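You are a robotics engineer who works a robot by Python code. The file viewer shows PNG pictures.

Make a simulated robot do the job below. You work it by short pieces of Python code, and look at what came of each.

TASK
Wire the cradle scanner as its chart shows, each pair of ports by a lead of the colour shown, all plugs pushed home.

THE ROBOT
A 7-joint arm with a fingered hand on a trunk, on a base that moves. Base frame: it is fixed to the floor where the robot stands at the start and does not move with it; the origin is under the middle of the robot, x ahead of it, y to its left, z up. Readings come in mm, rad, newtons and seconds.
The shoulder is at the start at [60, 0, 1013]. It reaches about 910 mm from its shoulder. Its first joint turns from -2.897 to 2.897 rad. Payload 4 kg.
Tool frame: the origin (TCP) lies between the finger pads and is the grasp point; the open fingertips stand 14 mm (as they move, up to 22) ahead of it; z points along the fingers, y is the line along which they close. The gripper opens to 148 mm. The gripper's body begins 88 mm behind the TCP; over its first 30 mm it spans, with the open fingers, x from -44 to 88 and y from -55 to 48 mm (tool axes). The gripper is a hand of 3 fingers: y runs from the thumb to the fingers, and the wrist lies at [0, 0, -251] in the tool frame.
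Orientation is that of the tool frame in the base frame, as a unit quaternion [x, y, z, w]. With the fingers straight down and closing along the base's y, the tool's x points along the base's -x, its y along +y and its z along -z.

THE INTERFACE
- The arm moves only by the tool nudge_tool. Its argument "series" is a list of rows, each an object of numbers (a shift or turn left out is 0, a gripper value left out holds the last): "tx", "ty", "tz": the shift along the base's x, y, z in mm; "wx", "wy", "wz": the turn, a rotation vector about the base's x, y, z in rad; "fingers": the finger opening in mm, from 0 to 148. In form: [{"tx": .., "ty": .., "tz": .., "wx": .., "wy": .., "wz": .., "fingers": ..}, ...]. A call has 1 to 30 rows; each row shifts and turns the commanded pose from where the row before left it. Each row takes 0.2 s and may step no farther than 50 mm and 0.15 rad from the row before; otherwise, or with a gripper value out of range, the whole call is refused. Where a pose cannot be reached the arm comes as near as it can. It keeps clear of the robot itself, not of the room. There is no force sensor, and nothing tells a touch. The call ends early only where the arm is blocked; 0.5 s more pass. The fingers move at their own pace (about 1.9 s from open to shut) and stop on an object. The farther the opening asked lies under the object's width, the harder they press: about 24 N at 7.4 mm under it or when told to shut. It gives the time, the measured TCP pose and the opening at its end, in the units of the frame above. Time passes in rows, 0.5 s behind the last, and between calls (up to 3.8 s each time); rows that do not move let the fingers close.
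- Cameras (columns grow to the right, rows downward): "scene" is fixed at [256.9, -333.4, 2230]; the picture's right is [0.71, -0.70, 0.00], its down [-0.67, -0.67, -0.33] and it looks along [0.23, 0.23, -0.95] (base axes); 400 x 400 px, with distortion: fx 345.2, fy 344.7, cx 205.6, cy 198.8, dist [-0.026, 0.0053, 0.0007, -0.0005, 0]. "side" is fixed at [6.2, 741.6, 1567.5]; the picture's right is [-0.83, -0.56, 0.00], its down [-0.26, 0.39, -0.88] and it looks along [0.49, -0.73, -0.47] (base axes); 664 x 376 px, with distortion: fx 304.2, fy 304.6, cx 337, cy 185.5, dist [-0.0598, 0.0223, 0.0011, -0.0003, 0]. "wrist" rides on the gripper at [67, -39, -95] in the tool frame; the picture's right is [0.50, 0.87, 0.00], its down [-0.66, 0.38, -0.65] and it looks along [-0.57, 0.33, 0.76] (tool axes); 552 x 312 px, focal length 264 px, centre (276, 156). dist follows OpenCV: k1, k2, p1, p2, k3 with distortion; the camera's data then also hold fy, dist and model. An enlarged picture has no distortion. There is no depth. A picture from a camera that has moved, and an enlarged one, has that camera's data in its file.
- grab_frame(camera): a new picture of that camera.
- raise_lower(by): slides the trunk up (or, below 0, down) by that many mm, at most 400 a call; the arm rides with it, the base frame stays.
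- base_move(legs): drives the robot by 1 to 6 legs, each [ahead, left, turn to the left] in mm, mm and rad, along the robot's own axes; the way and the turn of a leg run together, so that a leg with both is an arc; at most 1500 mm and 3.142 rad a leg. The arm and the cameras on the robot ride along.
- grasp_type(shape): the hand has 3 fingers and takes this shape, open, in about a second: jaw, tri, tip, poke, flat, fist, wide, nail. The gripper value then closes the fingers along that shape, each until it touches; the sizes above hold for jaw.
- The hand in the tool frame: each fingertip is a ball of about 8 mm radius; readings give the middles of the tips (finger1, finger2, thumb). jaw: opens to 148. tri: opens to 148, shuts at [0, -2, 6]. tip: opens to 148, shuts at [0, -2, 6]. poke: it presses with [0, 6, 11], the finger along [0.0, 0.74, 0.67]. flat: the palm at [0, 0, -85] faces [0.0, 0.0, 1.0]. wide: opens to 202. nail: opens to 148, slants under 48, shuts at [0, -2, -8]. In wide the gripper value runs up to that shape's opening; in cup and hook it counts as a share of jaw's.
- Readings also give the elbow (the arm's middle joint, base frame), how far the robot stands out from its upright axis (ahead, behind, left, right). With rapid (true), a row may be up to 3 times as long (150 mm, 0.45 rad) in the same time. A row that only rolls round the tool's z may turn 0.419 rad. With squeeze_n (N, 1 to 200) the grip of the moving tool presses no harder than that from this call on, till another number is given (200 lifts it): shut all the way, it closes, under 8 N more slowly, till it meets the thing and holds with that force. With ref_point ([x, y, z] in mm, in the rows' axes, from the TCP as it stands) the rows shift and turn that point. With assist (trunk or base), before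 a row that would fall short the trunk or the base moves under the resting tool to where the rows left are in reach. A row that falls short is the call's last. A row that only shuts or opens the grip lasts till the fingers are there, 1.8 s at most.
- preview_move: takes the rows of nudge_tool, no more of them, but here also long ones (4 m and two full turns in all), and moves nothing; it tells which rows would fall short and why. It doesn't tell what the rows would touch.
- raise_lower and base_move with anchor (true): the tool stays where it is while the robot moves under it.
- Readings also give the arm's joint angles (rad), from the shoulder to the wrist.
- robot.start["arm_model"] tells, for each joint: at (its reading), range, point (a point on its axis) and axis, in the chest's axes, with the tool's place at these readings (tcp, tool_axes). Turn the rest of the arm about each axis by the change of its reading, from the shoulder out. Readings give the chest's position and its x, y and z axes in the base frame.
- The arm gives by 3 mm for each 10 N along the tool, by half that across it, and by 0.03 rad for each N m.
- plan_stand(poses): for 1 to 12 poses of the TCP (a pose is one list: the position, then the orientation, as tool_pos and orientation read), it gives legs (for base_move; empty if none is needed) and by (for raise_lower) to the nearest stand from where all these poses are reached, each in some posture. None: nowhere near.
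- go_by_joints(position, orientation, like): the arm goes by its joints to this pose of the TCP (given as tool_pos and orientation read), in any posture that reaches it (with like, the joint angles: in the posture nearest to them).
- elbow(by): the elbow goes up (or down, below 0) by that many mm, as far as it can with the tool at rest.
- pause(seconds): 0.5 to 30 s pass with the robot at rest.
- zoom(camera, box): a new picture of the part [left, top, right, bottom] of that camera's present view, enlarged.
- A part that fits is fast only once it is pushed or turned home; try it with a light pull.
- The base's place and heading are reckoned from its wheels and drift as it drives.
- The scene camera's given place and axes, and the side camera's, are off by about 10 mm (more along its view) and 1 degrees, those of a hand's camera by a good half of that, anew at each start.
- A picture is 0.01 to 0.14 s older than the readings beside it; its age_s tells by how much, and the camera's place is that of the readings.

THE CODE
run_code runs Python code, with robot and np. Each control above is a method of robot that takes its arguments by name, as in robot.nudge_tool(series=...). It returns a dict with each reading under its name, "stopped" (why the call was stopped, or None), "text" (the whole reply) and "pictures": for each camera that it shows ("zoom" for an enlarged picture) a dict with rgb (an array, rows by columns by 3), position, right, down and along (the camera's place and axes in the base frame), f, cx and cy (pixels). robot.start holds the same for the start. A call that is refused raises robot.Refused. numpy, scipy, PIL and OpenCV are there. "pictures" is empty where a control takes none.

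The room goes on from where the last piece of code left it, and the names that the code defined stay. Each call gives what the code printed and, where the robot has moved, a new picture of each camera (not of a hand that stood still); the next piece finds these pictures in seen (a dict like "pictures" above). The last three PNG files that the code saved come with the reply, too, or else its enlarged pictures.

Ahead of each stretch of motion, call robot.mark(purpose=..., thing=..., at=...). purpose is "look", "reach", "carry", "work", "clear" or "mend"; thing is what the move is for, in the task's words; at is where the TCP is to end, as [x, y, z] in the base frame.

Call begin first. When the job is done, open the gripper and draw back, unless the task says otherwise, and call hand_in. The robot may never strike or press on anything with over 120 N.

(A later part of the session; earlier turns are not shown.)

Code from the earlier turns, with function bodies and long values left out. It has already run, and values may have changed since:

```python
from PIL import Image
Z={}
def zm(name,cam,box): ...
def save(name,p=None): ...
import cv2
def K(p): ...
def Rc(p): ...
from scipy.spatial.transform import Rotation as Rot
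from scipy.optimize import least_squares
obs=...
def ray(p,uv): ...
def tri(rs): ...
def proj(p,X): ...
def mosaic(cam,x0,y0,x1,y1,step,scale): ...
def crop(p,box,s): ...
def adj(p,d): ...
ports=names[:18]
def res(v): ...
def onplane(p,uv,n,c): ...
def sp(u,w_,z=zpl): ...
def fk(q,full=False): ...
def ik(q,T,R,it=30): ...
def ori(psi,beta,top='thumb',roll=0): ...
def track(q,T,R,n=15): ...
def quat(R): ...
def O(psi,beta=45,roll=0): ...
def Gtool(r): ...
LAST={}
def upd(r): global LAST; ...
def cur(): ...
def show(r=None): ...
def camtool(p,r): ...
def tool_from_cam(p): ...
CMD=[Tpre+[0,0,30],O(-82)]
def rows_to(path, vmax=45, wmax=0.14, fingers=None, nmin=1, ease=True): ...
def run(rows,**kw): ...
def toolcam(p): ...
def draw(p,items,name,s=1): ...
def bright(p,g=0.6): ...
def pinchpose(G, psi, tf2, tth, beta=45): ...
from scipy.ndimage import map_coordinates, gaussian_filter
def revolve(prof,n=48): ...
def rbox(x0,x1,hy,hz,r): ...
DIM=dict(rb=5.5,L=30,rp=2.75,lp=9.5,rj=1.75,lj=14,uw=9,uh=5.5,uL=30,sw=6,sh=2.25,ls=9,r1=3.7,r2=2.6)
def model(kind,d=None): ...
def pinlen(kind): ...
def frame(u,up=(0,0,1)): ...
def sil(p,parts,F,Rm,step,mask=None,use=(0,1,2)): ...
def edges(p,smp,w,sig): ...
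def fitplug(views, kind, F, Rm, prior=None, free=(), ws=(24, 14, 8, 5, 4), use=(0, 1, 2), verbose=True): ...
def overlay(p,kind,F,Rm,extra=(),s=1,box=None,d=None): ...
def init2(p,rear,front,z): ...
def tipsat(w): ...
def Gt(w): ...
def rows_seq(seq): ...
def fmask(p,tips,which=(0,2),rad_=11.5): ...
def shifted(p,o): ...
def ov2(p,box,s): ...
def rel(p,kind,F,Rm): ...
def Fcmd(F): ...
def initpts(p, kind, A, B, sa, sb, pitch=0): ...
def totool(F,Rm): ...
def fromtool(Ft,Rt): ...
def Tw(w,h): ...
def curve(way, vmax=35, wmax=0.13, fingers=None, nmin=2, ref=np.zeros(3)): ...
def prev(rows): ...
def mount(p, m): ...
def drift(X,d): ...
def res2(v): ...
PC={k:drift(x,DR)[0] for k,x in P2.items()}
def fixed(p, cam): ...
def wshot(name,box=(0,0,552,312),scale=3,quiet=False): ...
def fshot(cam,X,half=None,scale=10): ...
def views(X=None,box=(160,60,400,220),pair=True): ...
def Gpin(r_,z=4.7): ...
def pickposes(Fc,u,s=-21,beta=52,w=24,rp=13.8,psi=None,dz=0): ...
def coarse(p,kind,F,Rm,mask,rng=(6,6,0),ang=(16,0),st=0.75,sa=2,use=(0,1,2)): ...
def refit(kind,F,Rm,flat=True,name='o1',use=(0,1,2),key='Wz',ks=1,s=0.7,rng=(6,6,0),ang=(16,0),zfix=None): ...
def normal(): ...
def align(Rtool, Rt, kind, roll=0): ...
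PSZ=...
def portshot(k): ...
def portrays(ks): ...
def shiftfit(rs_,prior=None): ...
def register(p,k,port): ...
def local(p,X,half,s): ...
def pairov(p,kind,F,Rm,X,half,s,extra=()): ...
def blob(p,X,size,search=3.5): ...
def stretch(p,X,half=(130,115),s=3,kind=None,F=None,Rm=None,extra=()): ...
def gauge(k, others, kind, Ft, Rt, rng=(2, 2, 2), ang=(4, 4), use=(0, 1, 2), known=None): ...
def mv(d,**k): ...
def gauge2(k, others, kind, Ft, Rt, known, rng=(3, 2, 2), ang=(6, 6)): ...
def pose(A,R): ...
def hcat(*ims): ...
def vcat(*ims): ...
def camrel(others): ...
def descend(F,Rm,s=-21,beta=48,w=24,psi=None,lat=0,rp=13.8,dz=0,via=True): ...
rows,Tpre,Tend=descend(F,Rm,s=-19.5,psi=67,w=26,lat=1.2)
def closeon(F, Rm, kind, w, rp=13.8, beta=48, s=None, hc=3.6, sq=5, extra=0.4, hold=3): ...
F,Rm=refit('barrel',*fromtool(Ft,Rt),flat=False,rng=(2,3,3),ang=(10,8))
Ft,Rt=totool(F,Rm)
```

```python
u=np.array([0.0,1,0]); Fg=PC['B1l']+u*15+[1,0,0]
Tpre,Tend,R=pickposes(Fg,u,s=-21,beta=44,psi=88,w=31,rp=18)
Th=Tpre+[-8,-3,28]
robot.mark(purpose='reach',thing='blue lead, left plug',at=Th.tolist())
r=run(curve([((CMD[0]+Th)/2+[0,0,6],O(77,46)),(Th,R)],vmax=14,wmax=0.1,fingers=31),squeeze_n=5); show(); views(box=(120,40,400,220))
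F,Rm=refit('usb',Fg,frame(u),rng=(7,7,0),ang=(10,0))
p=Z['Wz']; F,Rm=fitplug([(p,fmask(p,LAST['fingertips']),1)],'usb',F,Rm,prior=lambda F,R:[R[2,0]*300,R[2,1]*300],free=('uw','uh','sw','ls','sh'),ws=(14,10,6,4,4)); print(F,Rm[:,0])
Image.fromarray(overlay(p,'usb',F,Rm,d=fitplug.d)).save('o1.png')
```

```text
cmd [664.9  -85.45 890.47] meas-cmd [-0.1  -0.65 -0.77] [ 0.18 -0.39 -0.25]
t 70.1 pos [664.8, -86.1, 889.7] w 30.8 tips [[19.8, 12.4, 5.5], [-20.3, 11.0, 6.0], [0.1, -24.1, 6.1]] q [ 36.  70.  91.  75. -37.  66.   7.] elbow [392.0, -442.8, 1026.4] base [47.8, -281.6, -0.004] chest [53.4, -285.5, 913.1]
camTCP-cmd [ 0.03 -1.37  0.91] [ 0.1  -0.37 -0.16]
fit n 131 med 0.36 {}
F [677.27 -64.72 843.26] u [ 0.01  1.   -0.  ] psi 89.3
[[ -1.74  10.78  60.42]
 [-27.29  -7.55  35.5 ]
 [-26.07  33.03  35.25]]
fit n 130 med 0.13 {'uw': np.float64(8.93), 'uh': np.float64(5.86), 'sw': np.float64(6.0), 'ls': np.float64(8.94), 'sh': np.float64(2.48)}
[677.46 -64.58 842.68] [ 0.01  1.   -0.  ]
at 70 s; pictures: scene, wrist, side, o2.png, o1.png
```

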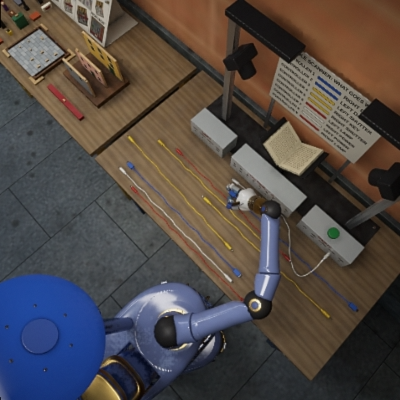

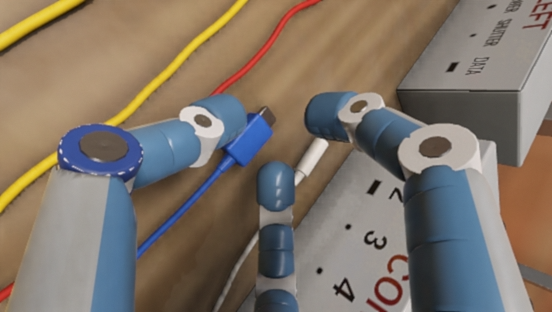

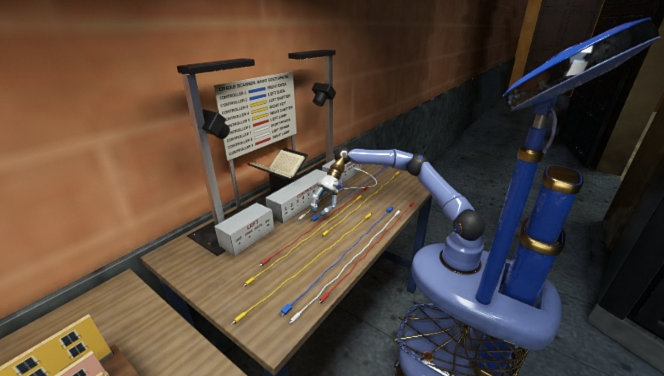

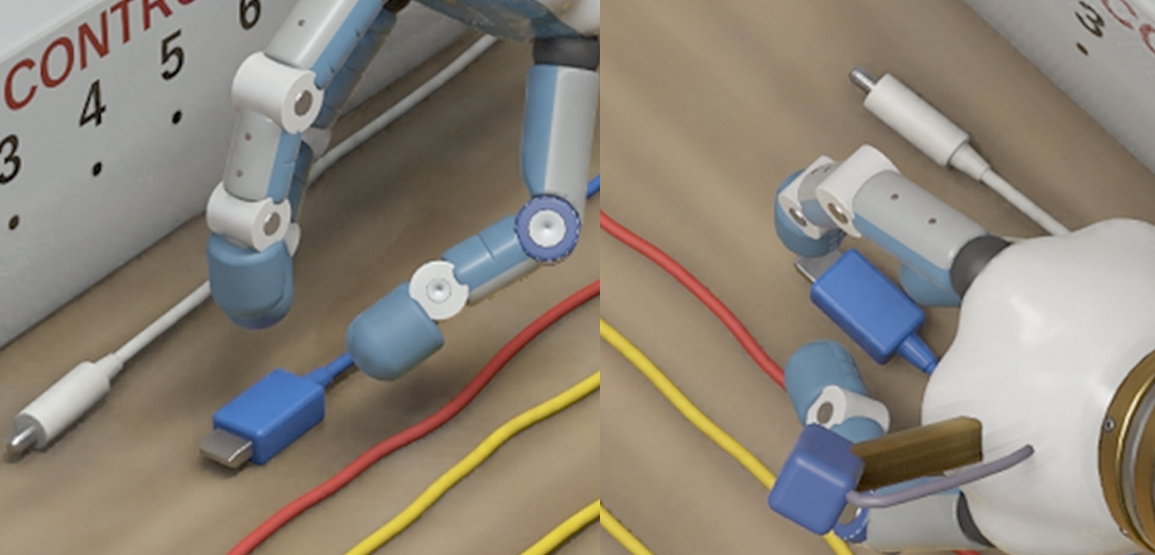

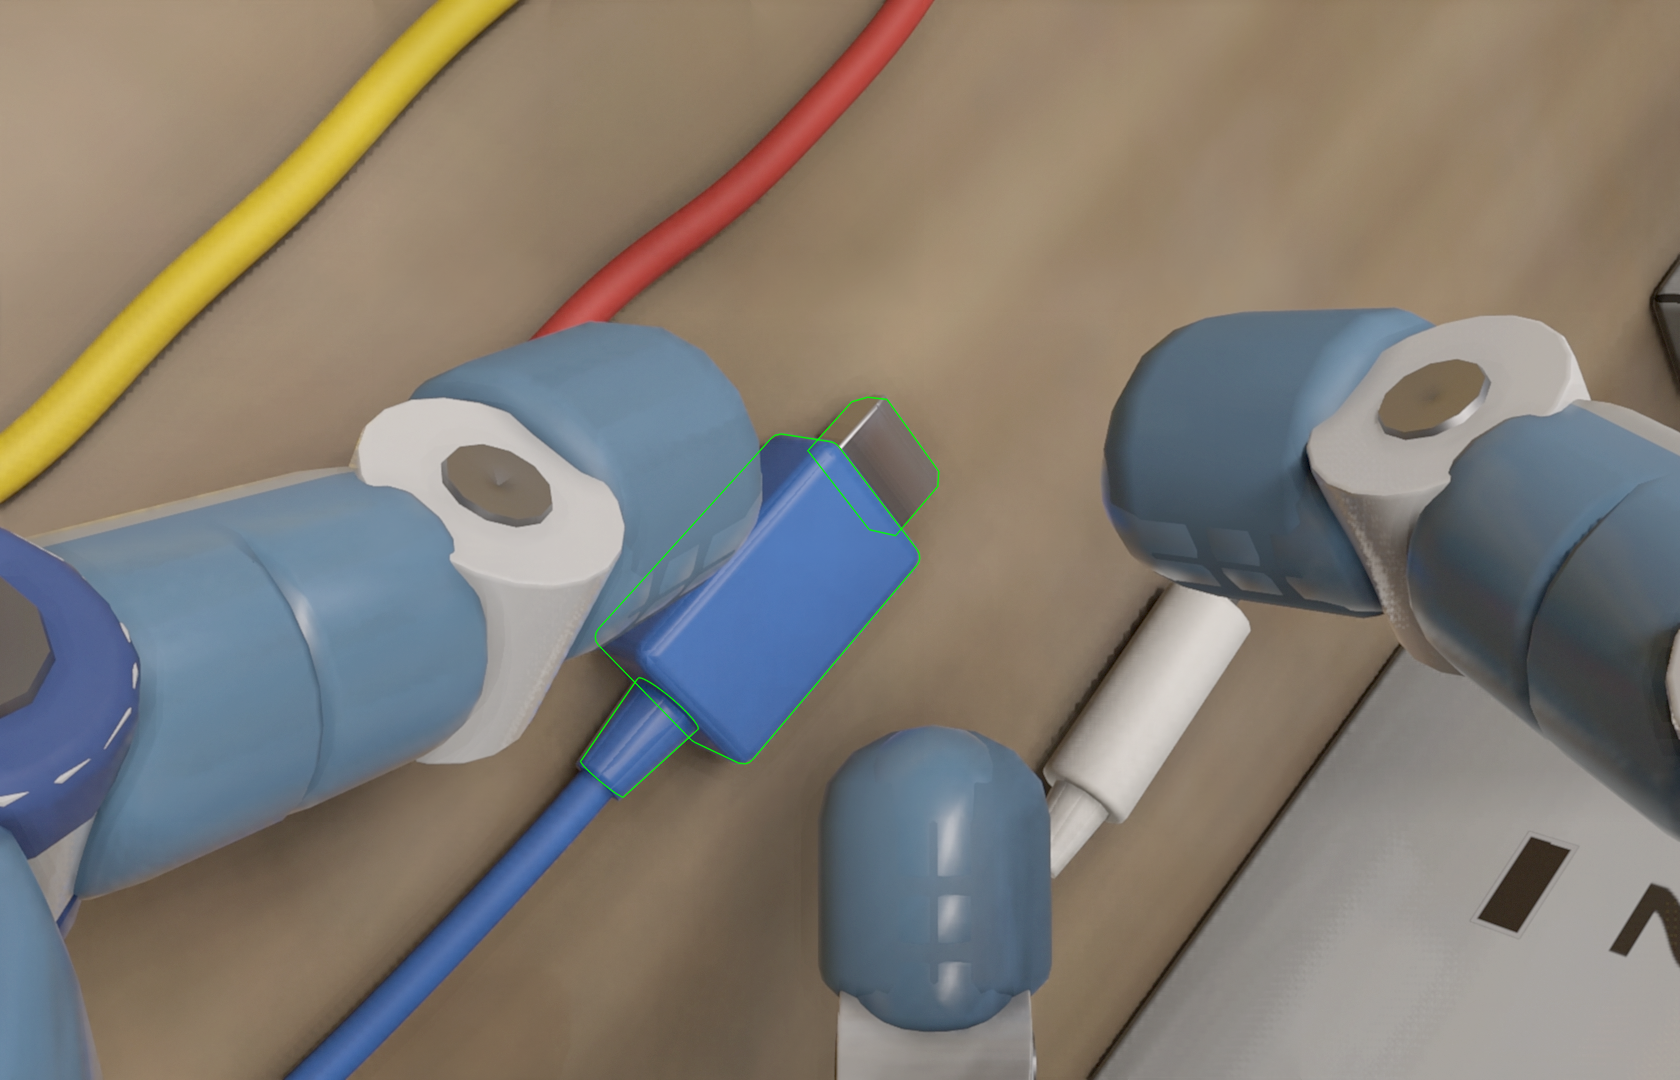

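```python
DIM.update(uw=8.95,uh=5.9,sh=2.48)
FB,RB=F,Rm
b,Rw=init2(p,(1085,795),(1215,610),844)
Fw,Rw=fitplug([(p,fmask(p,LAST['fingertips']),1)],'barrel',b,Rw,prior=lambda F,R:[R[2,0]*300],use=(0,2)); print('white',Fw,Rw[:,0])
FB,RB=fitplug([(p,fmask(p,LAST['fingertips']),1)],'usb',FB,RB,prior=lambda F,R:[R[2,0]*300,R[2,1]*300],ws=(6,4,4)); print('usb',FB)
rs_=portrays(['C2','C3','C4','L_DATA']); print(shiftfit(rs_))
for uv in((560,310),(740,180)): print('red',onplane(p,uv,(0,0,1),841))
```

```text
fit n 90 med 0.03 {}
white [726.01 -37.04 845.75] [-0.07  1.   -0.  ]
fit n 132 med 0.15 {}
usb [677.49 -64.57 842.57]
   C2 area 61.9 on z [ 5.56  1.55 -1.03]
   C3 area 13.7 on z [ 5.61  0.73 -1.03]
   C4 area 14.6 on z [ 5.69 -0.06 -1.02]
   L_DATA area 51.6 on z [ 5.22  3.91 -1.  ]
(array([ 2.1 , -0.19,  1.07]), array([ 0.4 , -0.1 ,  0.58,  0.05, -0.38, -0.08, -0.18, -1.  , -0.37, -1.12,  1.01,  0.31]))
red [642.4  -75.52 841.  ]
red [646.11 -52.79 841.  ]
at 70 s; pictures: 844_zoom.png, 845_zoom.png, 846_zoom.png
```

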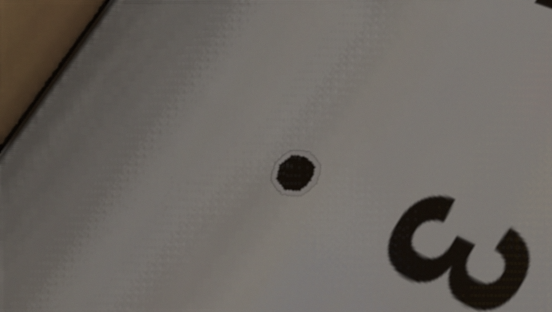

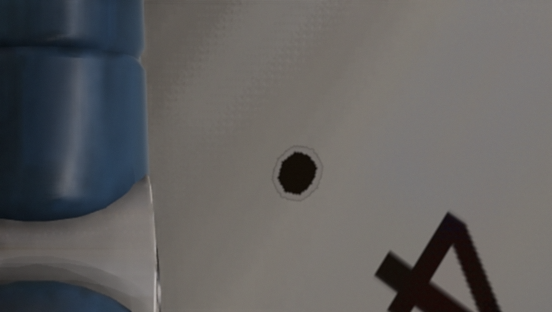

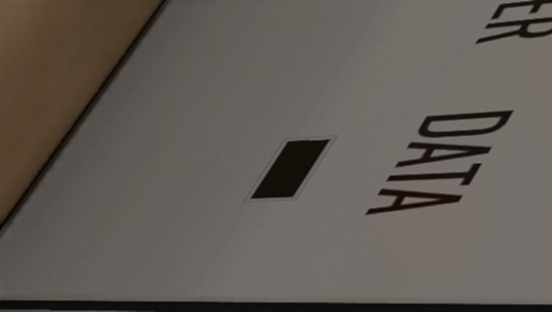

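```python
DIM['ur']=1.3
def model(kind,d=None):
    d=d or DIM
    if kind=='usb':
        L=d['uL']
        return [rbox(-L,0,d['uw'],d['uh'],d['ur']),np.vstack([np.array([[x,y*(d['sw']-k),z*(d['sh']-k)] for y in(-1,1) for z in(-1,1)]) for x,k in ((0,0),(d['ls']-1.5,0),(d['ls'],0.7))]),revolve([(-L,d['r1']),(-L-10,d['r2'])])]
    rb,L=d['rb'],d['L']
    body=revolve([(-L,rb-0.9),(-L+0.27,rb-0.27),(-L+0.9,rb),(-0.9,rb),(-0.27,rb-0.27),(0,rb-0.9)])
    rp,lp=(d['rp'],d['lp']) if kind=='barrel' else (d['rj'],d['lj'])
    pin=revolve([(0,rp),(lp-2.2,rp),(lp-0.8,rp-0.55),(lp,rp-1.2)])
    return [body,pin,revolve([(-L,d['r1']),(-L-10,d['r2'])])]
m=fmask(p,LAST['fingertips'])
for fr,zf in ((('uw','uh','ur'),None),(('uw','uh','ur','uL'),845.5),(('uw','uh','ur','r1','r2','ls'),None)):
    F_,R_=fitplug([(p,m,1)],'usb',FB,RB,prior=lambda F,R:[R[2,0]*300,R[2,1]*300,0 if zf is None else (F[2]-zf)*10],free=fr,ws=(8,6,4,4,3)); print(F_)
q=crop(bright(p),(570,370,970,820),2.4); Image.fromarray(overlay(crop(p,(570,370,970,820),2.4),'usb',F_,R_,d=fitplug.d)).save('o1.png')
```

```text
fit n 131 med 0.1 {'uw': np.float64(8.93), 'uh': np.float64(5.9), 'ur': np.float64(1.35)}
[677.4  -64.62 842.74]
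fit n 130 med 0.07 {'uw': np.float64(9.25), 'uh': np.float64(6.18), 'ur': np.float64(2.03), 'uL': np.float64(30.92)}
[678.62 -63.55 840.63]
fit n 131 med 0.03 {'uw': np.float64(9.0), 'uh': np.float64(5.9), 'ur': np.float64(1.8), 'r1': np.float64(3.84), 'r2': np.float64(2.64), 'ls': np.float64(8.67)}
[676.65 -65.01 844.12]
at 70 s; pictures: o1.png
```

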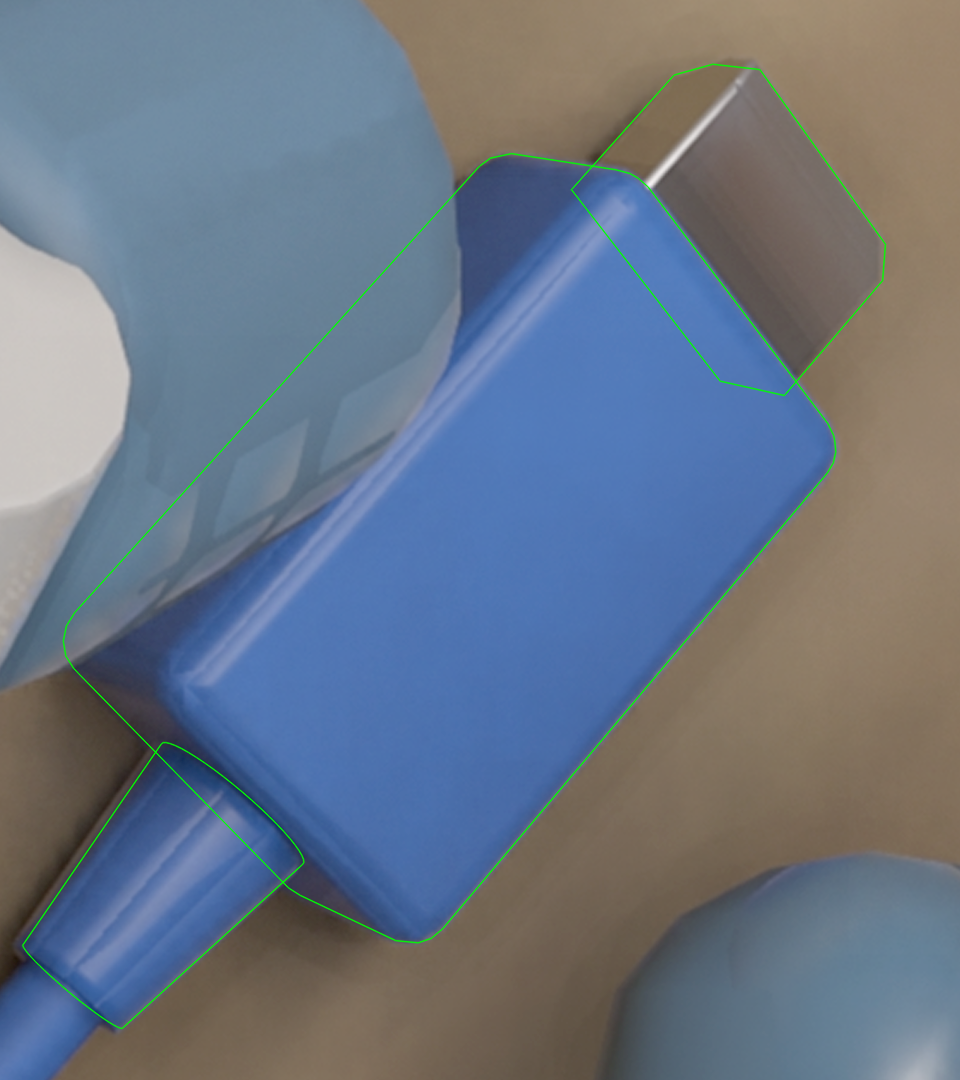

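```python
DIM.update(uw=9.0,uh=5.97,ur=2.0,ls=8.8)
F,Rm=fitplug([(p,m,1)],'usb',F_,R_,prior=lambda F,R:[R[2,0]*300,R[2,1]*300],ws=(6,4,4)); print(F)
rows,Tpre,Tend=descend(F,Rm,s=-22,w=31,beta=44,rp=17.5,dz=1)
robot.mark(purpose='reach',thing='blue lead, left plug',at=Tend.tolist())
r=run(rows,squeeze_n=5); show(); views(pair=False)
F,Rm=refit('usb',F,Rm,rng=(4,4,0),ang=(6,0))
```

```text
fit n 131 med 0.35 {}
[676.61 -65.04 844.29]
cmd [676.01 -82.68 863.47] meas-cmd [-0.81 -0.92  1.03] [-0.15  0.13 -0.28]
t 71.6 pos [675.2, -83.6, 864.5] w 30.8 tips [[19.8, 12.4, 5.5], [-20.3, 11.0, 6.0], [0.1, -24.1, 6.1]] q [ 33.  74.  90.  72. -39.  67.   5.] elbow [399.3, -436.1, 1009.7] base [47.8, -281.6, -0.004] chest [52.9, -284.6, 912.1]
camTCP-cmd [-1.78  0.47  1.41] [-0.2   0.05 -0.3 ]
fit n 172 med 0.09 {}
F [675.62 -64.18 844.85] u [ 0.03  1.   -0.03] psi 88.1
[[  1.75   0.3   32.27]
 [-22.47 -18.96   6.74]
 [-23.05  21.63   6.77]]
at 72 s; pictures: scene, wrist, side, o1.png
```

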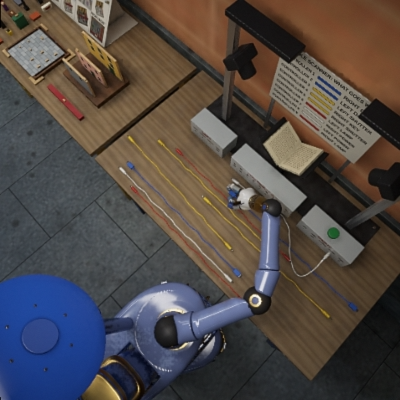

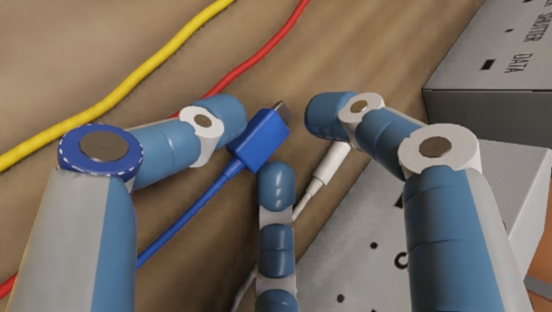

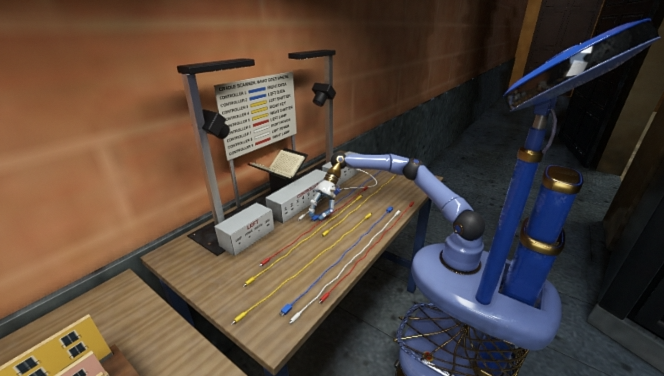

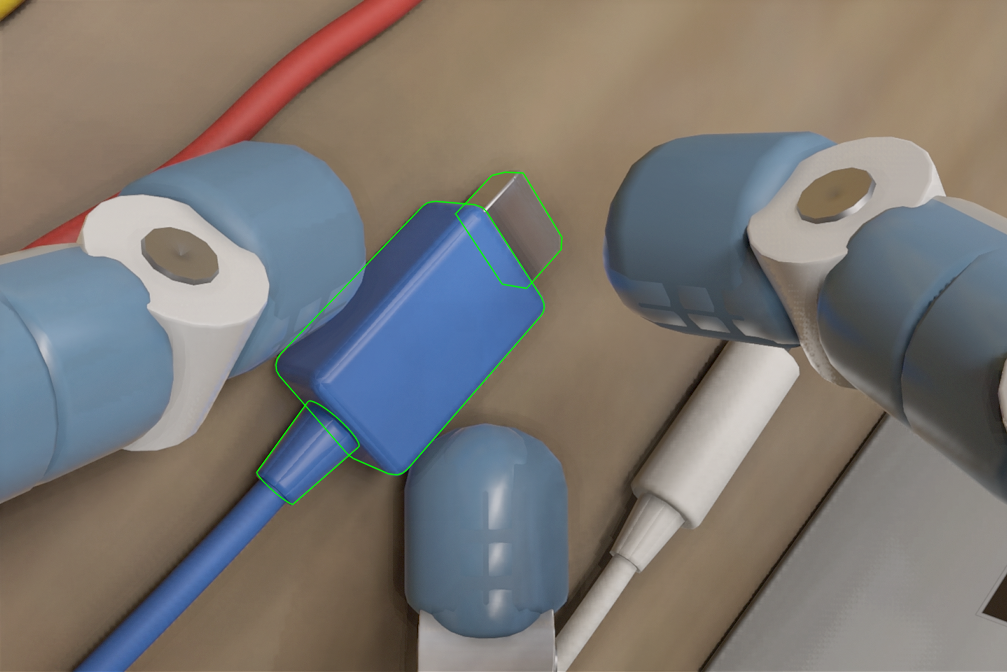

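```python
def fitplug(views,kind,F,Rm,prior=None,free=(),ws=(24,14,8,5,4),use=(0,1,2),verbose=True):
    d=dict(DIM);F=np.array(F,float)
    for w in ws:
        data=[]
        for p,mask,ks in views:
            smp,_=sil(p,model(kind,d),F,Rm,max(2.5,7*ks),mask,use)
            if not smp: continue
            e,g,ok=edges(p,smp,max(2,w*ks),1.2)
            wt=np.sqrt(np.clip(g/np.percentile(g,50),0,1))*ok
            data.append((p,np.array([s_[:3] for s_ in smp]),np.array([s_[3] for s_ in smp])[:,None],np.array([s_[5] for s_ in smp]),e,wt))
        def un(x):
            dd=dict(d); dd.update({k:d[k]+x[6+i] for i,k in enumerate(free)})
            return F+x[:3],Rm@Rot.from_rotvec(x[3:6]/20).as_matrix(),dd
        c=max(1.0,w/4); pa0=model(kind,d)
        def raw(x):
            F_,R_,dd=un(x); pa=model(kind,dd) if free else pa0; o=np.r_[0,np.cumsum([len(q_) for q_ in pa])]; A=np.vstack(pa); r=[]
            for p,ix,f,ns,e,wt in data:
                pt=proj(p,F_+A[o[ix[:,0]]+ix[:,1]]@R_.T)*(1-f)+proj(p,F_+A[o[ix[:,0]]+ix[:,2]]@R_.T)*f
                r.append((((pt-e)*ns).sum(1),wt))
            return np.concatenate([a for a,b in r]),np.concatenate([b for a,b in r]),F_,R_
        def rs(x):
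            e_,wt,F_,R_=raw(x)
            r=[wt*np.sign(e_)*c*np.sqrt(np.log1p((e_/c)**2)),x*0.05]
            if kind!='usb': r.append([x[3]*10])
            if prior: r.append(prior(F_,R_))
            return np.concatenate(r)
        so=least_squares(rs,np.zeros(6+len(free)),max_nfev=25); e_=raw(so.x)[0]
        F,Rm,d=un(so.x)
    if verbose: print('fit n',len(e_),'med',np.median(np.abs(e_)).round(2),'in',(np.abs(e_)<1.5).mean().round(2),{k:round(d[k],2) for k in free})
    fitplug.d=d
    return F,Rm
def closeon(F,Rm,kind,w,s=None,hc=3.6,sq=5,cmd=8,extra=0.4,hold=3):
    rp=17.3 if kind=='usb' else 13.8
    T,R=tool_from_cam(Z['Wz']); Fr=frame(Rm[:,0]*[1,1,0])
    g=(T+R@Gt(w)-F)@Fr; g[2]-=g[0]*Rm[2,0]
    rise=(R@(Gpin(rp)-Gt(w)))@Fr
    d=np.array([0 if s is None else s-g[0]-rise[0],-g[1],-(g[2]-hc)])
    print('open tips mid',g,'move',d,'rise',rise)
    d=Fr@d; dz=-(rise[2]+extra)
    rows=[dict(tx=d[0],ty=d[1],tz=d[2]*0.7),dict(tz=d[2]*0.3+dz*0.4),dict(tz=dz*0.4,fingers=cmd),dict(tz=dz*0.2)]+[dict(tz=0)]*hold
    return run([{k:float(v_) for k,v_ in r_.items()} for r_ in rows],squeeze_n=sq)
F,Rm=refit('usb',F,Rm,rng=None,name=None)
r=closeon(F,Rm,'usb',31,s=-22,sq=7,cmd=10,extra=0); show(); views(pair=False)
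F,Rm=refit('usb',F,Rm,flat=False,rng=(3,3,1.5),ang=(8,0)); Ft,Rt=totool(F,Rm); print(Ft,Rt[:,0])
```

```text
fit n 173 med 0.48 in 0.88 {}
F [675.57 -64.19 844.94] u [ 0.02  1.   -0.  ] psi 88.8
[[  2.47   0.22  32.14]
 [-22.55 -18.72   7.13]
 [-22.6   21.88   7.18]]
open tips mid [-22.27   0.96   7.48] move [-0.96 -0.96 -3.88] rise [1.23 0.   2.98]
cmd [676.95 -83.66 856.61] meas-cmd [-1.25  0.26  1.89] [-0.06  0.08 -0.3 ]
t 73.1 pos [675.7, -83.4, 858.5] w 17.1 tips [[4.9, 2.9, 1.3], [-13.5, 11.4, 4.9], [0.1, -14.8, 5.0]] q [ 33.  74.  89.  72. -39.  67.   4.] elbow [403.3, -432.4, 1002.5] base [47.8, -281.6, -0.004] chest [52.6, -284.6, 912.1]
camTCP-cmd [-0.92  0.34  2.9 ] [-0.15  0.06 -0.3 ]
fit n 122 med 0.06 in 0.82 {}
F [677.37 -62.74 845.56] u [-0.04  1.   -0.01] psi 92.0
[[-15.73   1.75  16.77]
 [-22.38 -14.47   5.99]
 [-21.74  15.03   5.04]]
[ 3.98  3.49 24.34] [0.64 0.31 0.7 ]
at 73 s; pictures: scene, wrist, side, o1.png
```

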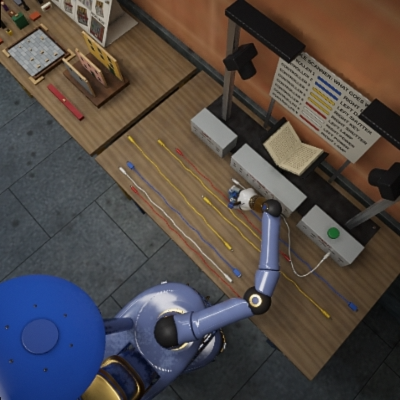

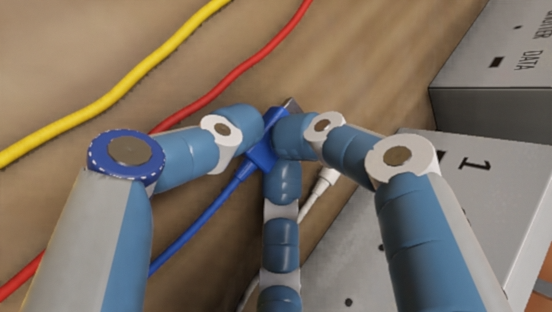

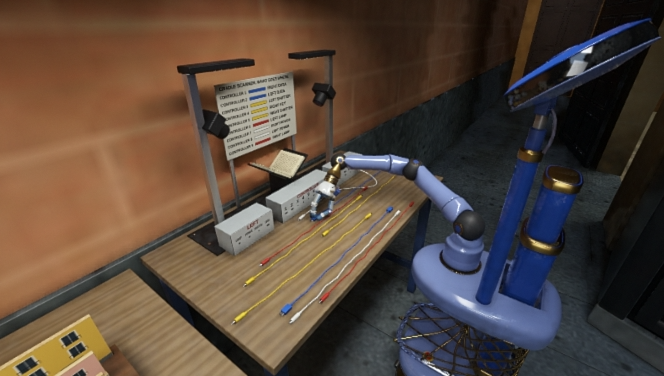

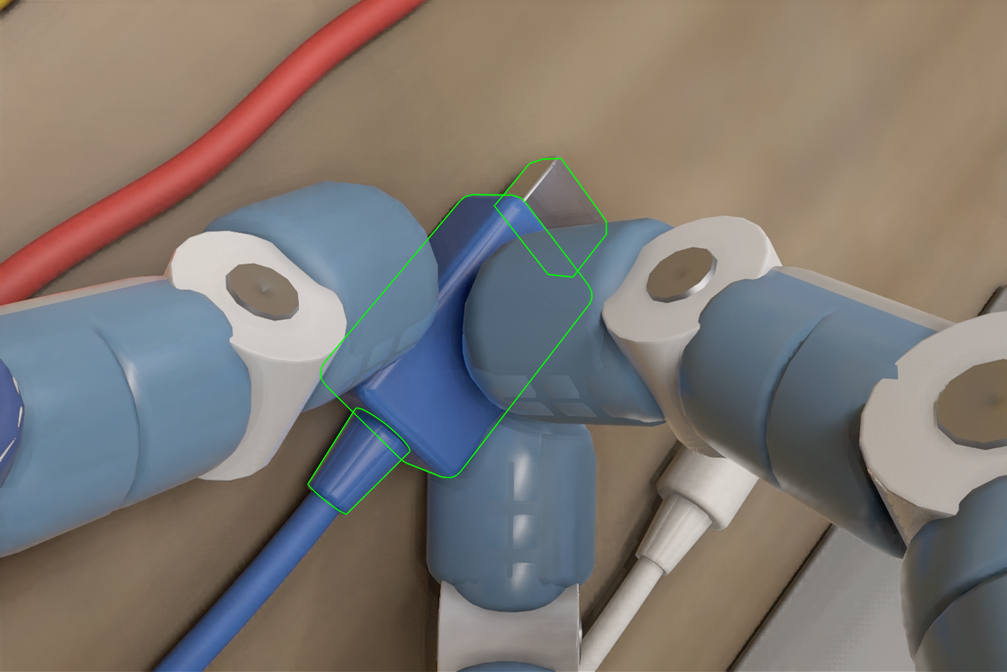

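```python
robot.mark(purpose='carry',thing='blue lead, left plug to CONTROLLER 1',at=(CMD[0]+[-8,4,26]).tolist())
r=run([dict(tz=5),dict(tz=7,tx=-1),dict(tz=8,tx=-3,ty=2),dict(tz=6,tx=-4,ty=2)]); show(); views()
F,Rm=refit('usb',*fromtool(Ft,Rt),flat=False,rng=(2,3,3),ang=(6,8)); Ft,Rt=totool(F,Rm); print(Ft,Rt[:,0],np.degrees(Rm[2,1]))
```

```text
cmd [668.95 -79.66 882.61] meas-cmd [-0.45  0.56  0.19] [-0.24  0.02 -0.26]
t 74.3 pos [668.5, -79.1, 882.8] w 17.7 tips [[9.8, 5.2, 4.8], [-15.9, 8.9, 5.6], [0.1, -17.7, 6.6]] q [ 33.  71.  90.  73. -38.  68.   6.] elbow [396.0, -431.2, 1019.7] base [47.8, -281.6, -0.004] chest [52.8, -284.5, 912.1]
camTCP-cmd [ 0.13 -0.08  1.6 ] [-0.23 -0.07 -0.36]
fit n 124 med 0.44 in 0.82 {}
F [670.76 -60.06 867.81] u [ 0.04  1.   -0.03] psi 87.7
[[ -9.14   1.55  20.29]
 [-22.41 -14.85   5.15]
 [-22.04  16.2    4.78]]
[ 1.84  2.59 25.48] [0.59 0.37 0.72] 0.5598681614803052
at 74 s; pictures: scene, wrist, side, o2.png, o1.png
```

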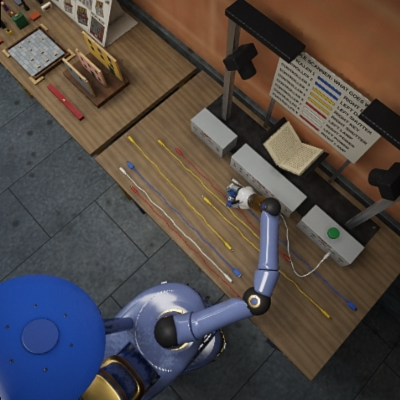

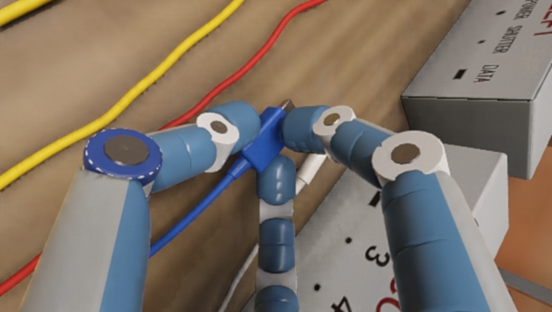

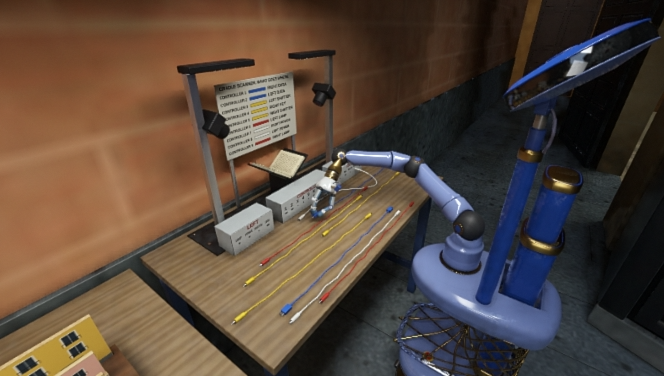

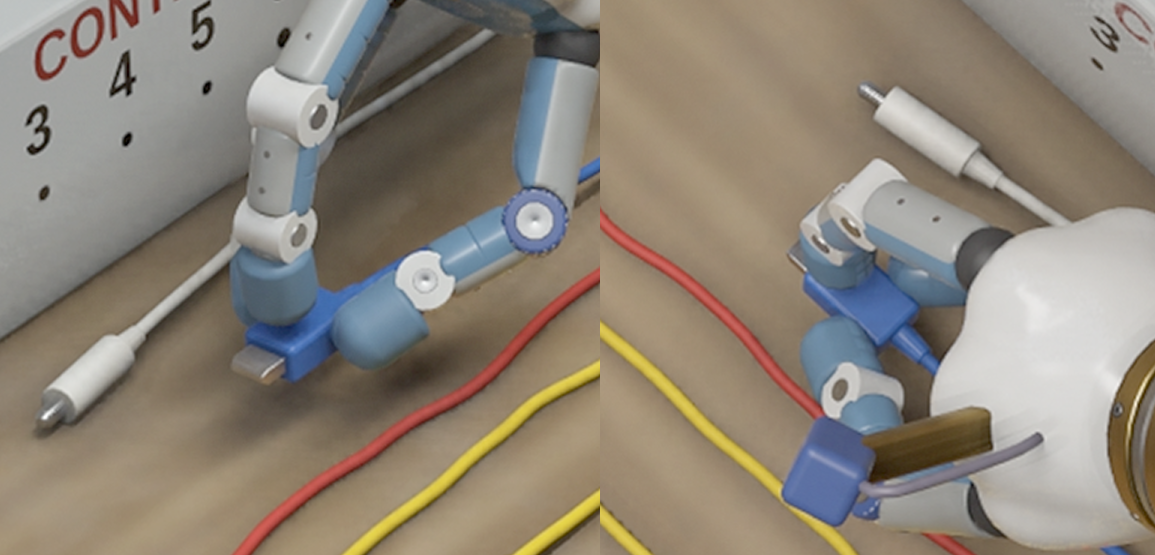

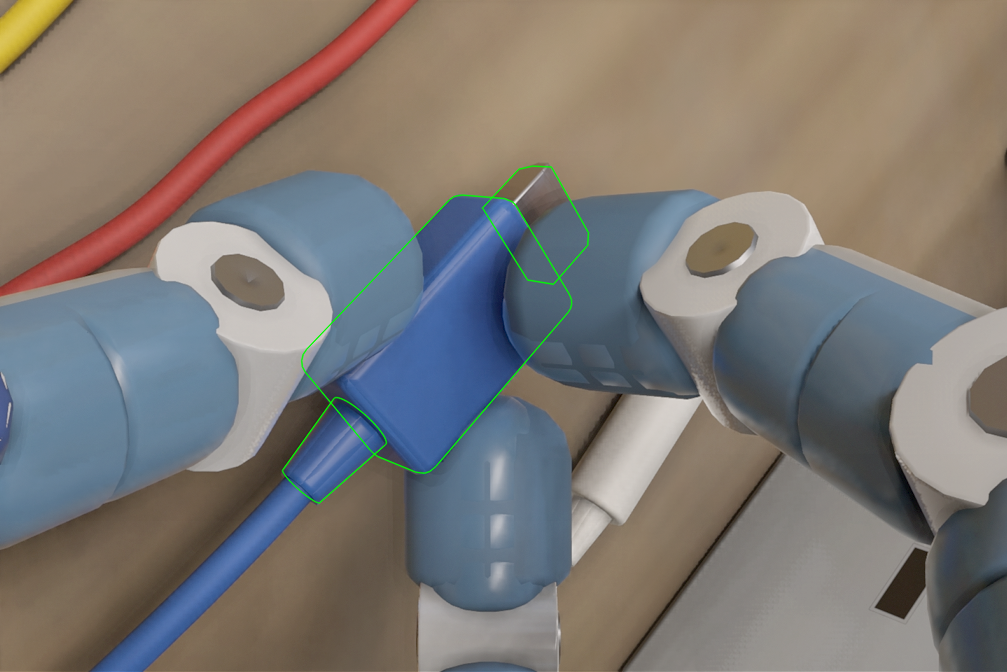

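```python
for k in ports[:13]: PC[k]=PC[k]+np.array([1.0,0,0.7])
def carry(k,kind,Ft,Rt,via,gap=7,beta=48,roll=0,vmax=26,wmax=0.12):
    n=normal(); tip_t=Ft+Rt[:,0]*pinlen(kind)
    Rg=align(O(0,beta),Rt,kind,roll)
    goal=PC[k]-n*gap
    way=[(np.array(pt,float),R_) for pt,R_ in via(Rg)]+[(goal-n*16,Rg),(goal,Rg)]
    robot.mark(purpose='carry',thing=THING+' to '+NAME[k],at=(goal-Rg@tip_t).tolist())
    rows=curve(way,vmax=vmax,wmax=wmax,ref=tip_t); t=robot.preview_move(series=rows[:30])['text']
    if 'every row' not in t: print(t); raise RuntimeError('reach')
    print(len(rows),'rows'); return run(rows)
NAME={**{'C%d'%i:'CONTROLLER %d'%i for i in range(1,10)},'L_LAMP':'LEFT LAMP','L_POWER':'LEFT POWER','L_SHUT':'LEFT SHUTTER','L_DATA':'LEFT DATA','R_KEY':'RIGHT KEY','R_DATA':'RIGHT DATA','R_SHUT':'RIGHT SHUTTER','R_POWER':'RIGHT POWER','R_LAMP':'RIGHT LAMP'}
THING='blue lead, left plug'
r=carry('C1','usb',Ft,Rt,lambda Rg:[((680,-18,878),O(58,44)),((710,-2,882),O(22,44))],beta=44); show()
F,Rm,port,e=gauge('C1',['C2','C3','L_DATA'],'usb',Ft,Rt)
```

```text
15 rows
cmd [727.    -4.36 895.88] meas-cmd [0.2  0.36 0.12] [ 0.19  0.11 -0.06]
t 77.7 pos [727.2, -4.0, 896.0] w 18.5 tips [[7.6, 5.3, 2.6], [-14.6, 9.8, 6.8], [-0.1, -15.7, 5.6]] q [-15.  35.  27.  83. -66.  42. 135.] elbow [318.9, -216.2, 1171.0] base [47.8, -281.6, -0.004] chest [52.5, -286.7, 913.4]
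camTCP-cmd [-1.71  0.47  1.74] [ 0.11  0.05 -0.18]
fit n 125 med 0.62 in 0.79 {}
F [745.67  -4.41 884.05] u [0.99 0.06 0.13] psi 3.6
[[ -9.6    0.57  19.76]
 [-21.16 -14.02   6.19]
 [-20.38  15.32   6.5 ]]
   C1 area 38.5 on z [ 2.06  1.23 -1.69]
   C3 area 6.5 on z [ 2.29 -1.13 -1.73]
shift [-0.21  3.2   1.56] tip rel port (in,left,up) [-8.4  -1.22  3.48] axis [4.5  7.33] roll 3.7 in tool [ 3.67  2.66 24.06] [0.71 0.34 0.62]
at 84 s; pictures: scene, wrist, side, o1.png, o2.png
```

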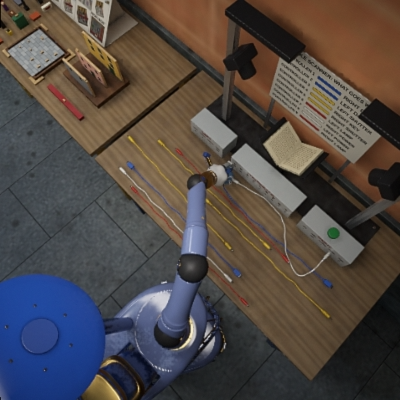

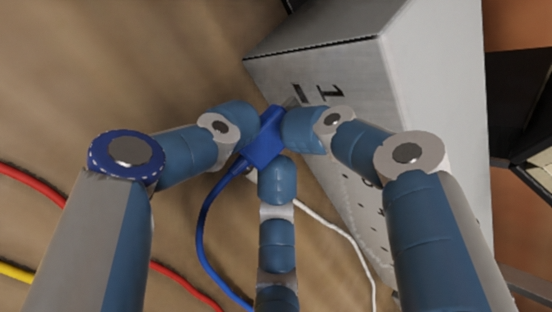

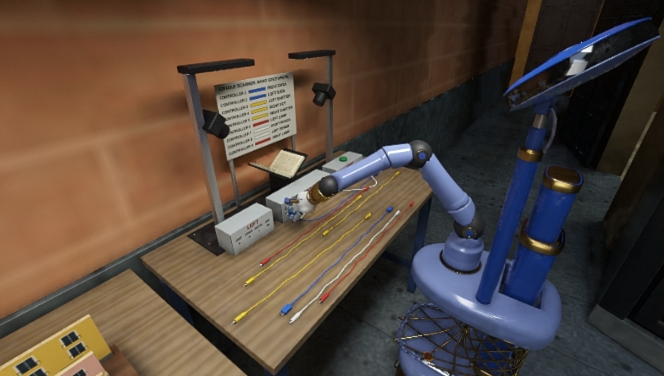

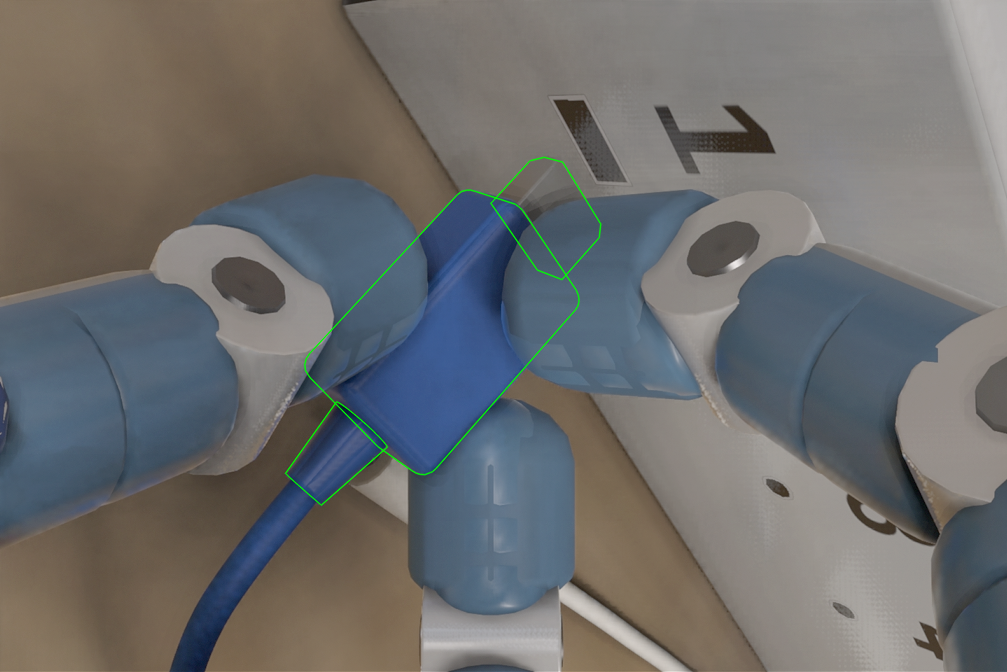

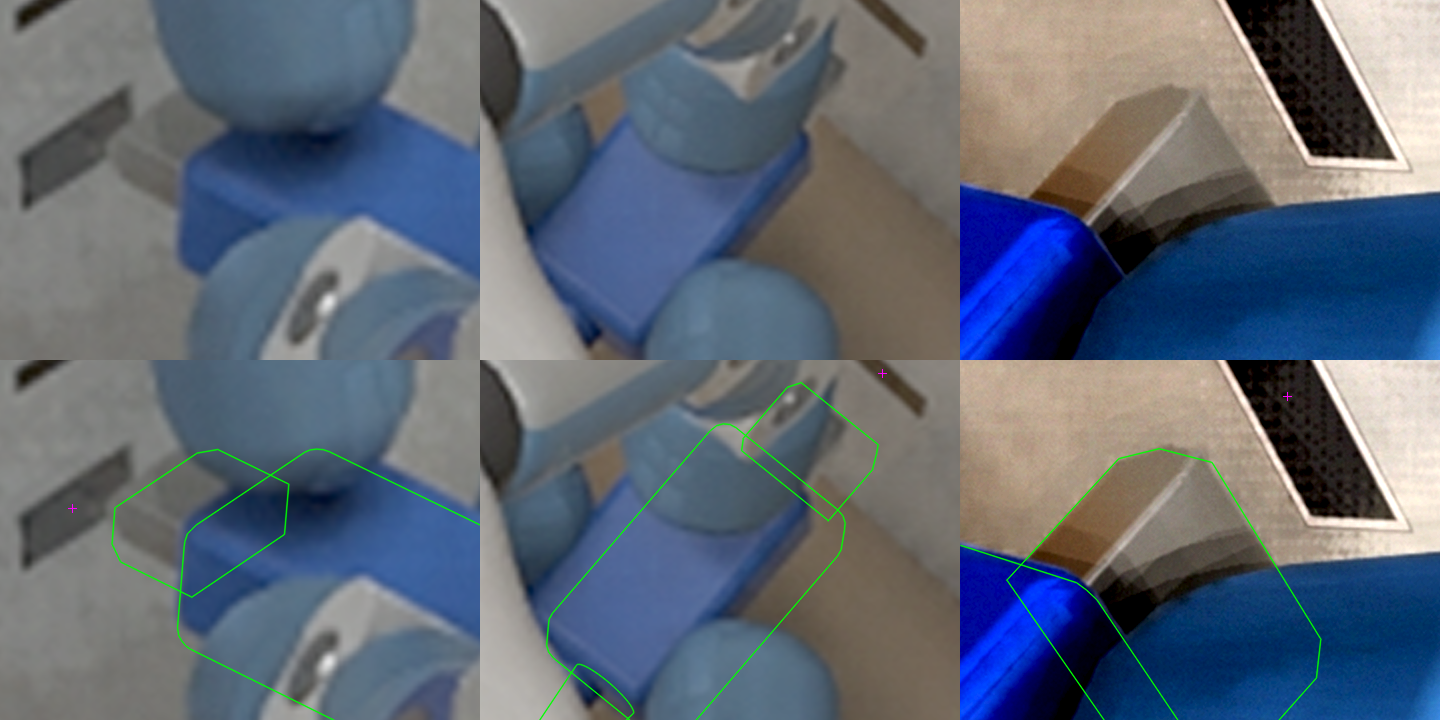

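```python
ER=np.array([[.866,.5,0],[-.866,.5,0],[0,-1,0]]); EZ=np.array([0,0,1.])
def cap_pt(p,uv,i,side,off):
    q=toolcam(p); et=np.cross(EZ,ER[i]); X=onplane(q,uv,et,side*off); return round(X@ER[i],1),round(X[2],1)
print('r13.6 f1 j3',cap_pt(Z['Wf0'],(1001,351),0,-1,8.5),'j2',cap_pt(Z['Wf0'],(1212,461),0,-1,9.5),'th j3',cap_pt(Z['Wf0'],(676,386),2,1,9.5),'j2',cap_pt(Z['Wf0'],(410,457),2,1,10.5))
print('r25.4 f1 j3',cap_pt(Z['W6z'],(1232,205),0,-1,8.5),'th j3',cap_pt(Z['W6z'],(228,292),2,1,9.5), 'r25.6 f1 j2',cap_pt(Z['W4'],(1316,438),0,-1,9.5))
# port rays of the fixed cameras, from the first mosaics
REG={}
for cam,key,i in(('scene','S',0),('side','D',1)):
    p=Z[key]; g=gaussian_filter(p['rgb'].astype(float).mean(-1),0.6); REG[cam]={}
    for k in ports:
        c=np.array(obs[k][i],float); R_=12 if PSZ[k]>5 else 7
        x0,y0=int(round(c[0]))-R_,int(round(c[1]))-R_; sub=g[y0:y0+2*R_+1,x0:x0+2*R_+1]
        bg=np.percentile(sub,70); w=np.clip(bg-sub-0.25*(bg-sub.min()),0,None)
        nl,lab=cv2.connectedComponents((w>0).astype(np.uint8)); w=w*(lab==lab[R_,R_])
        yy,xx=np.mgrid[:2*R_+1,:2*R_+1]; cc=np.array([(w*xx).sum(),(w*yy).sum()])/w.sum()+[x0,y0]
        REG[cam][k]=((cc[0]-p['cx'])/p['f'],(cc[1]-p['cy'])/p['f']); 
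        if np.linalg.norm(cc-c)>1.5: print(cam,k,cc-c)
def register(p,cam,k,port):
    q=dict(p); q.pop('_g',None); a,b=REG[cam][k]; o,d=ray(p,(p['cx']+a*p['f'],p['cy']+b*p['f']))
    q['position']=o+(port-o)-d*((port-o)@d); return q
def outline(k,grow=0):
    Fn=frame(normal())
    if PSZ[k]>5:
        a,b=6.35+grow,2.85+grow; t=np.linspace(-.85,.85,14); t2=np.linspace(-.7,.7,6)
        pts=[(x*a,s_*b,0,s_) for s_ in(-1,1) for x in t]+[(s_*a,x*b,s_,0) for s_ in(-1,1) for x in t2]
    else:
        r_=(3.1 if PSZ[k]>3 else 2.1)+grow; pts=[(r_*np.cos(t),r_*np.sin(t),np.cos(t),np.sin(t)) for t in np.linspace(0,2*np.pi,32,endpoint=False)]
    pts=np.array(pts); return pts[:,:2]@Fn[:,1:].T,pts[:,2:]@Fn[:,1:].T
def portfit(p,k,X,search=4.0):
    # pixel of the port's centre: the outline where dark turns to bright
    o,nn=outline(k); c=proj(p,X); a=proj(p,X+o)-c
    tn=np.cross(normal(),nn); tt=proj(p,X+o+tn*0.1)-c-a; N=np.c_[tt[:,1],-tt[:,0]]; N/=np.linalg.norm(N,axis=1)[:,None]; N*=np.sign((N*a).sum(1))[:,None]
    g=gaussian_filter(np.log(p['rgb'].astype(float).mean(-1)+8),1.3); gy,gx=np.gradient(g); ppm=p['f']/np.linalg.norm(X-p['position'])
    def score(C):
        xy=C[:,None]+a[None]; v_=map_coordinates(gx,[xy[...,1],xy[...,0]],order=1)*N[:,0]+map_coordinates(gy,[xy[...,1],xy[...,0]],order=1)*N[:,1]
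        return np.sqrt(np.clip(v_,0,None)).mean(1),v_
    R_=search*ppm; G=np.array(np.meshgrid(np.arange(-R_,R_,1.),np.arange(-R_,R_,1.))).reshape(2,-1).T+c
    b=G[score(G)[0].argmax()]
    for it in range(3):
        t=np.arange(-3,3.01,0.25); xy=b+a[:,None]+t[None,:,None]*N[:,None]
        v_=map_coordinates(gx,[xy[...,1],xy[...,0]],order=1)*N[:,0,None]+map_coordinates(gy,[xy[...,1],xy[...,0]],order=1)*N[:,1,None]
        e=t[v_.argmax(1)]; w=(v_.max(1)>0.03)*1.0
        so=least_squares(lambda x:np.r_[w*(N@x[:2]+x[2]-e),x[2]*0.3,x[:2]*0.01],np.zeros(3),loss='soft_l1',f_scale=0.5); b=b+so.x[:2]
    return b,w.mean(),so.x[2]/ppm
def portrays(ks,quiet=False):
    out={}
    for k in ks:
        p=portshot(k)
        if p is None or hidden(p,PC[k][None],3)[0]: continue
        b,q,gr=portfit(p,k,PC[k])
        if not quiet: print('  ',k,'q',round(q,2),'grow',round(gr,2),'on z',onplane(p,b,(0,0,1),PC[k][2])-PC[k])
        if q>0.7: out[k]=ray(p,b)
    return out
def capsules():
    T,R=tool_from_cam(Z['Wz']); out=[]
    for i,t in enumerate(np.array(LAST['fingertips'])):
        r_=t@ER[i]; j3=t+ER[i]*13.5-EZ*13; j2=ER[i]*(36+0.62*r_)-EZ*35; b=ER[i]*35-EZ*88
        out+=[(t+ER[i]*1.5-EZ*1.5,j3,10.8),(j3,j2,10.5),(j2,j2,14),(j2,b,11.5)]
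    out=[(T+R@a,T+R@b,r_) for a,b,r_ in out]
    return out,[(T-R[:,2]*128,T-R[:,2]*128,52),(T-R[:,2]*130,T-R[:,2]*260,42),(T+R@[55,-32,-110],T+R@[78,-45,-108],20)]
def hidden(p,X,grow=0.5):
    fg,body=capsules(); C=np.array(p['position']); D=C-X; L=np.linalg.norm(D,axis=1); D/=L[:,None]; h=np.zeros(len(X),bool)
    for a,b,r_ in fg+(body if L.mean()>600 else []):
        for f in np.linspace(0,1,1+int(np.linalg.norm(b-a)/3)):
            c=a+(b-a)*f; t=np.clip(((c-X)*D).sum(1),0,L); h|=np.linalg.norm(X+t[:,None]*D-c,axis=1)<r_+grow
    return h
rs_=portrays(['C1','C2','C3','C4','C5','C6','L_DATA']); print(shiftfit(rs_))
```

```text
r13.6 f1 j3 (np.float64(29.0), np.float64(-7.0)) j2 (np.float64(43.7), np.float64(-37.9)) th j3 (np.float64(26.8), np.float64(-14.3)) j2 (np.float64(47.1), np.float64(-40.4))
r25.4 f1 j3 (np.float64(40.8), np.float64(-7.9)) th j3 (np.float64(36.6), np.float64(-15.4)) r25.6 f1 j2 (np.float64(51.6), np.float64(-39.6))
scene C1 [-0.32 -2.43]
   C1 q 1.0 grow 0.01 on z [0.75 1.92 0.  ]
(array([ 1.08,  1.64, -0.45]), array([ 0., -0.,  0.]))
at 85 s; pictures: 918_zoom.png, 919_zoom.png, 920_zoom.png
```

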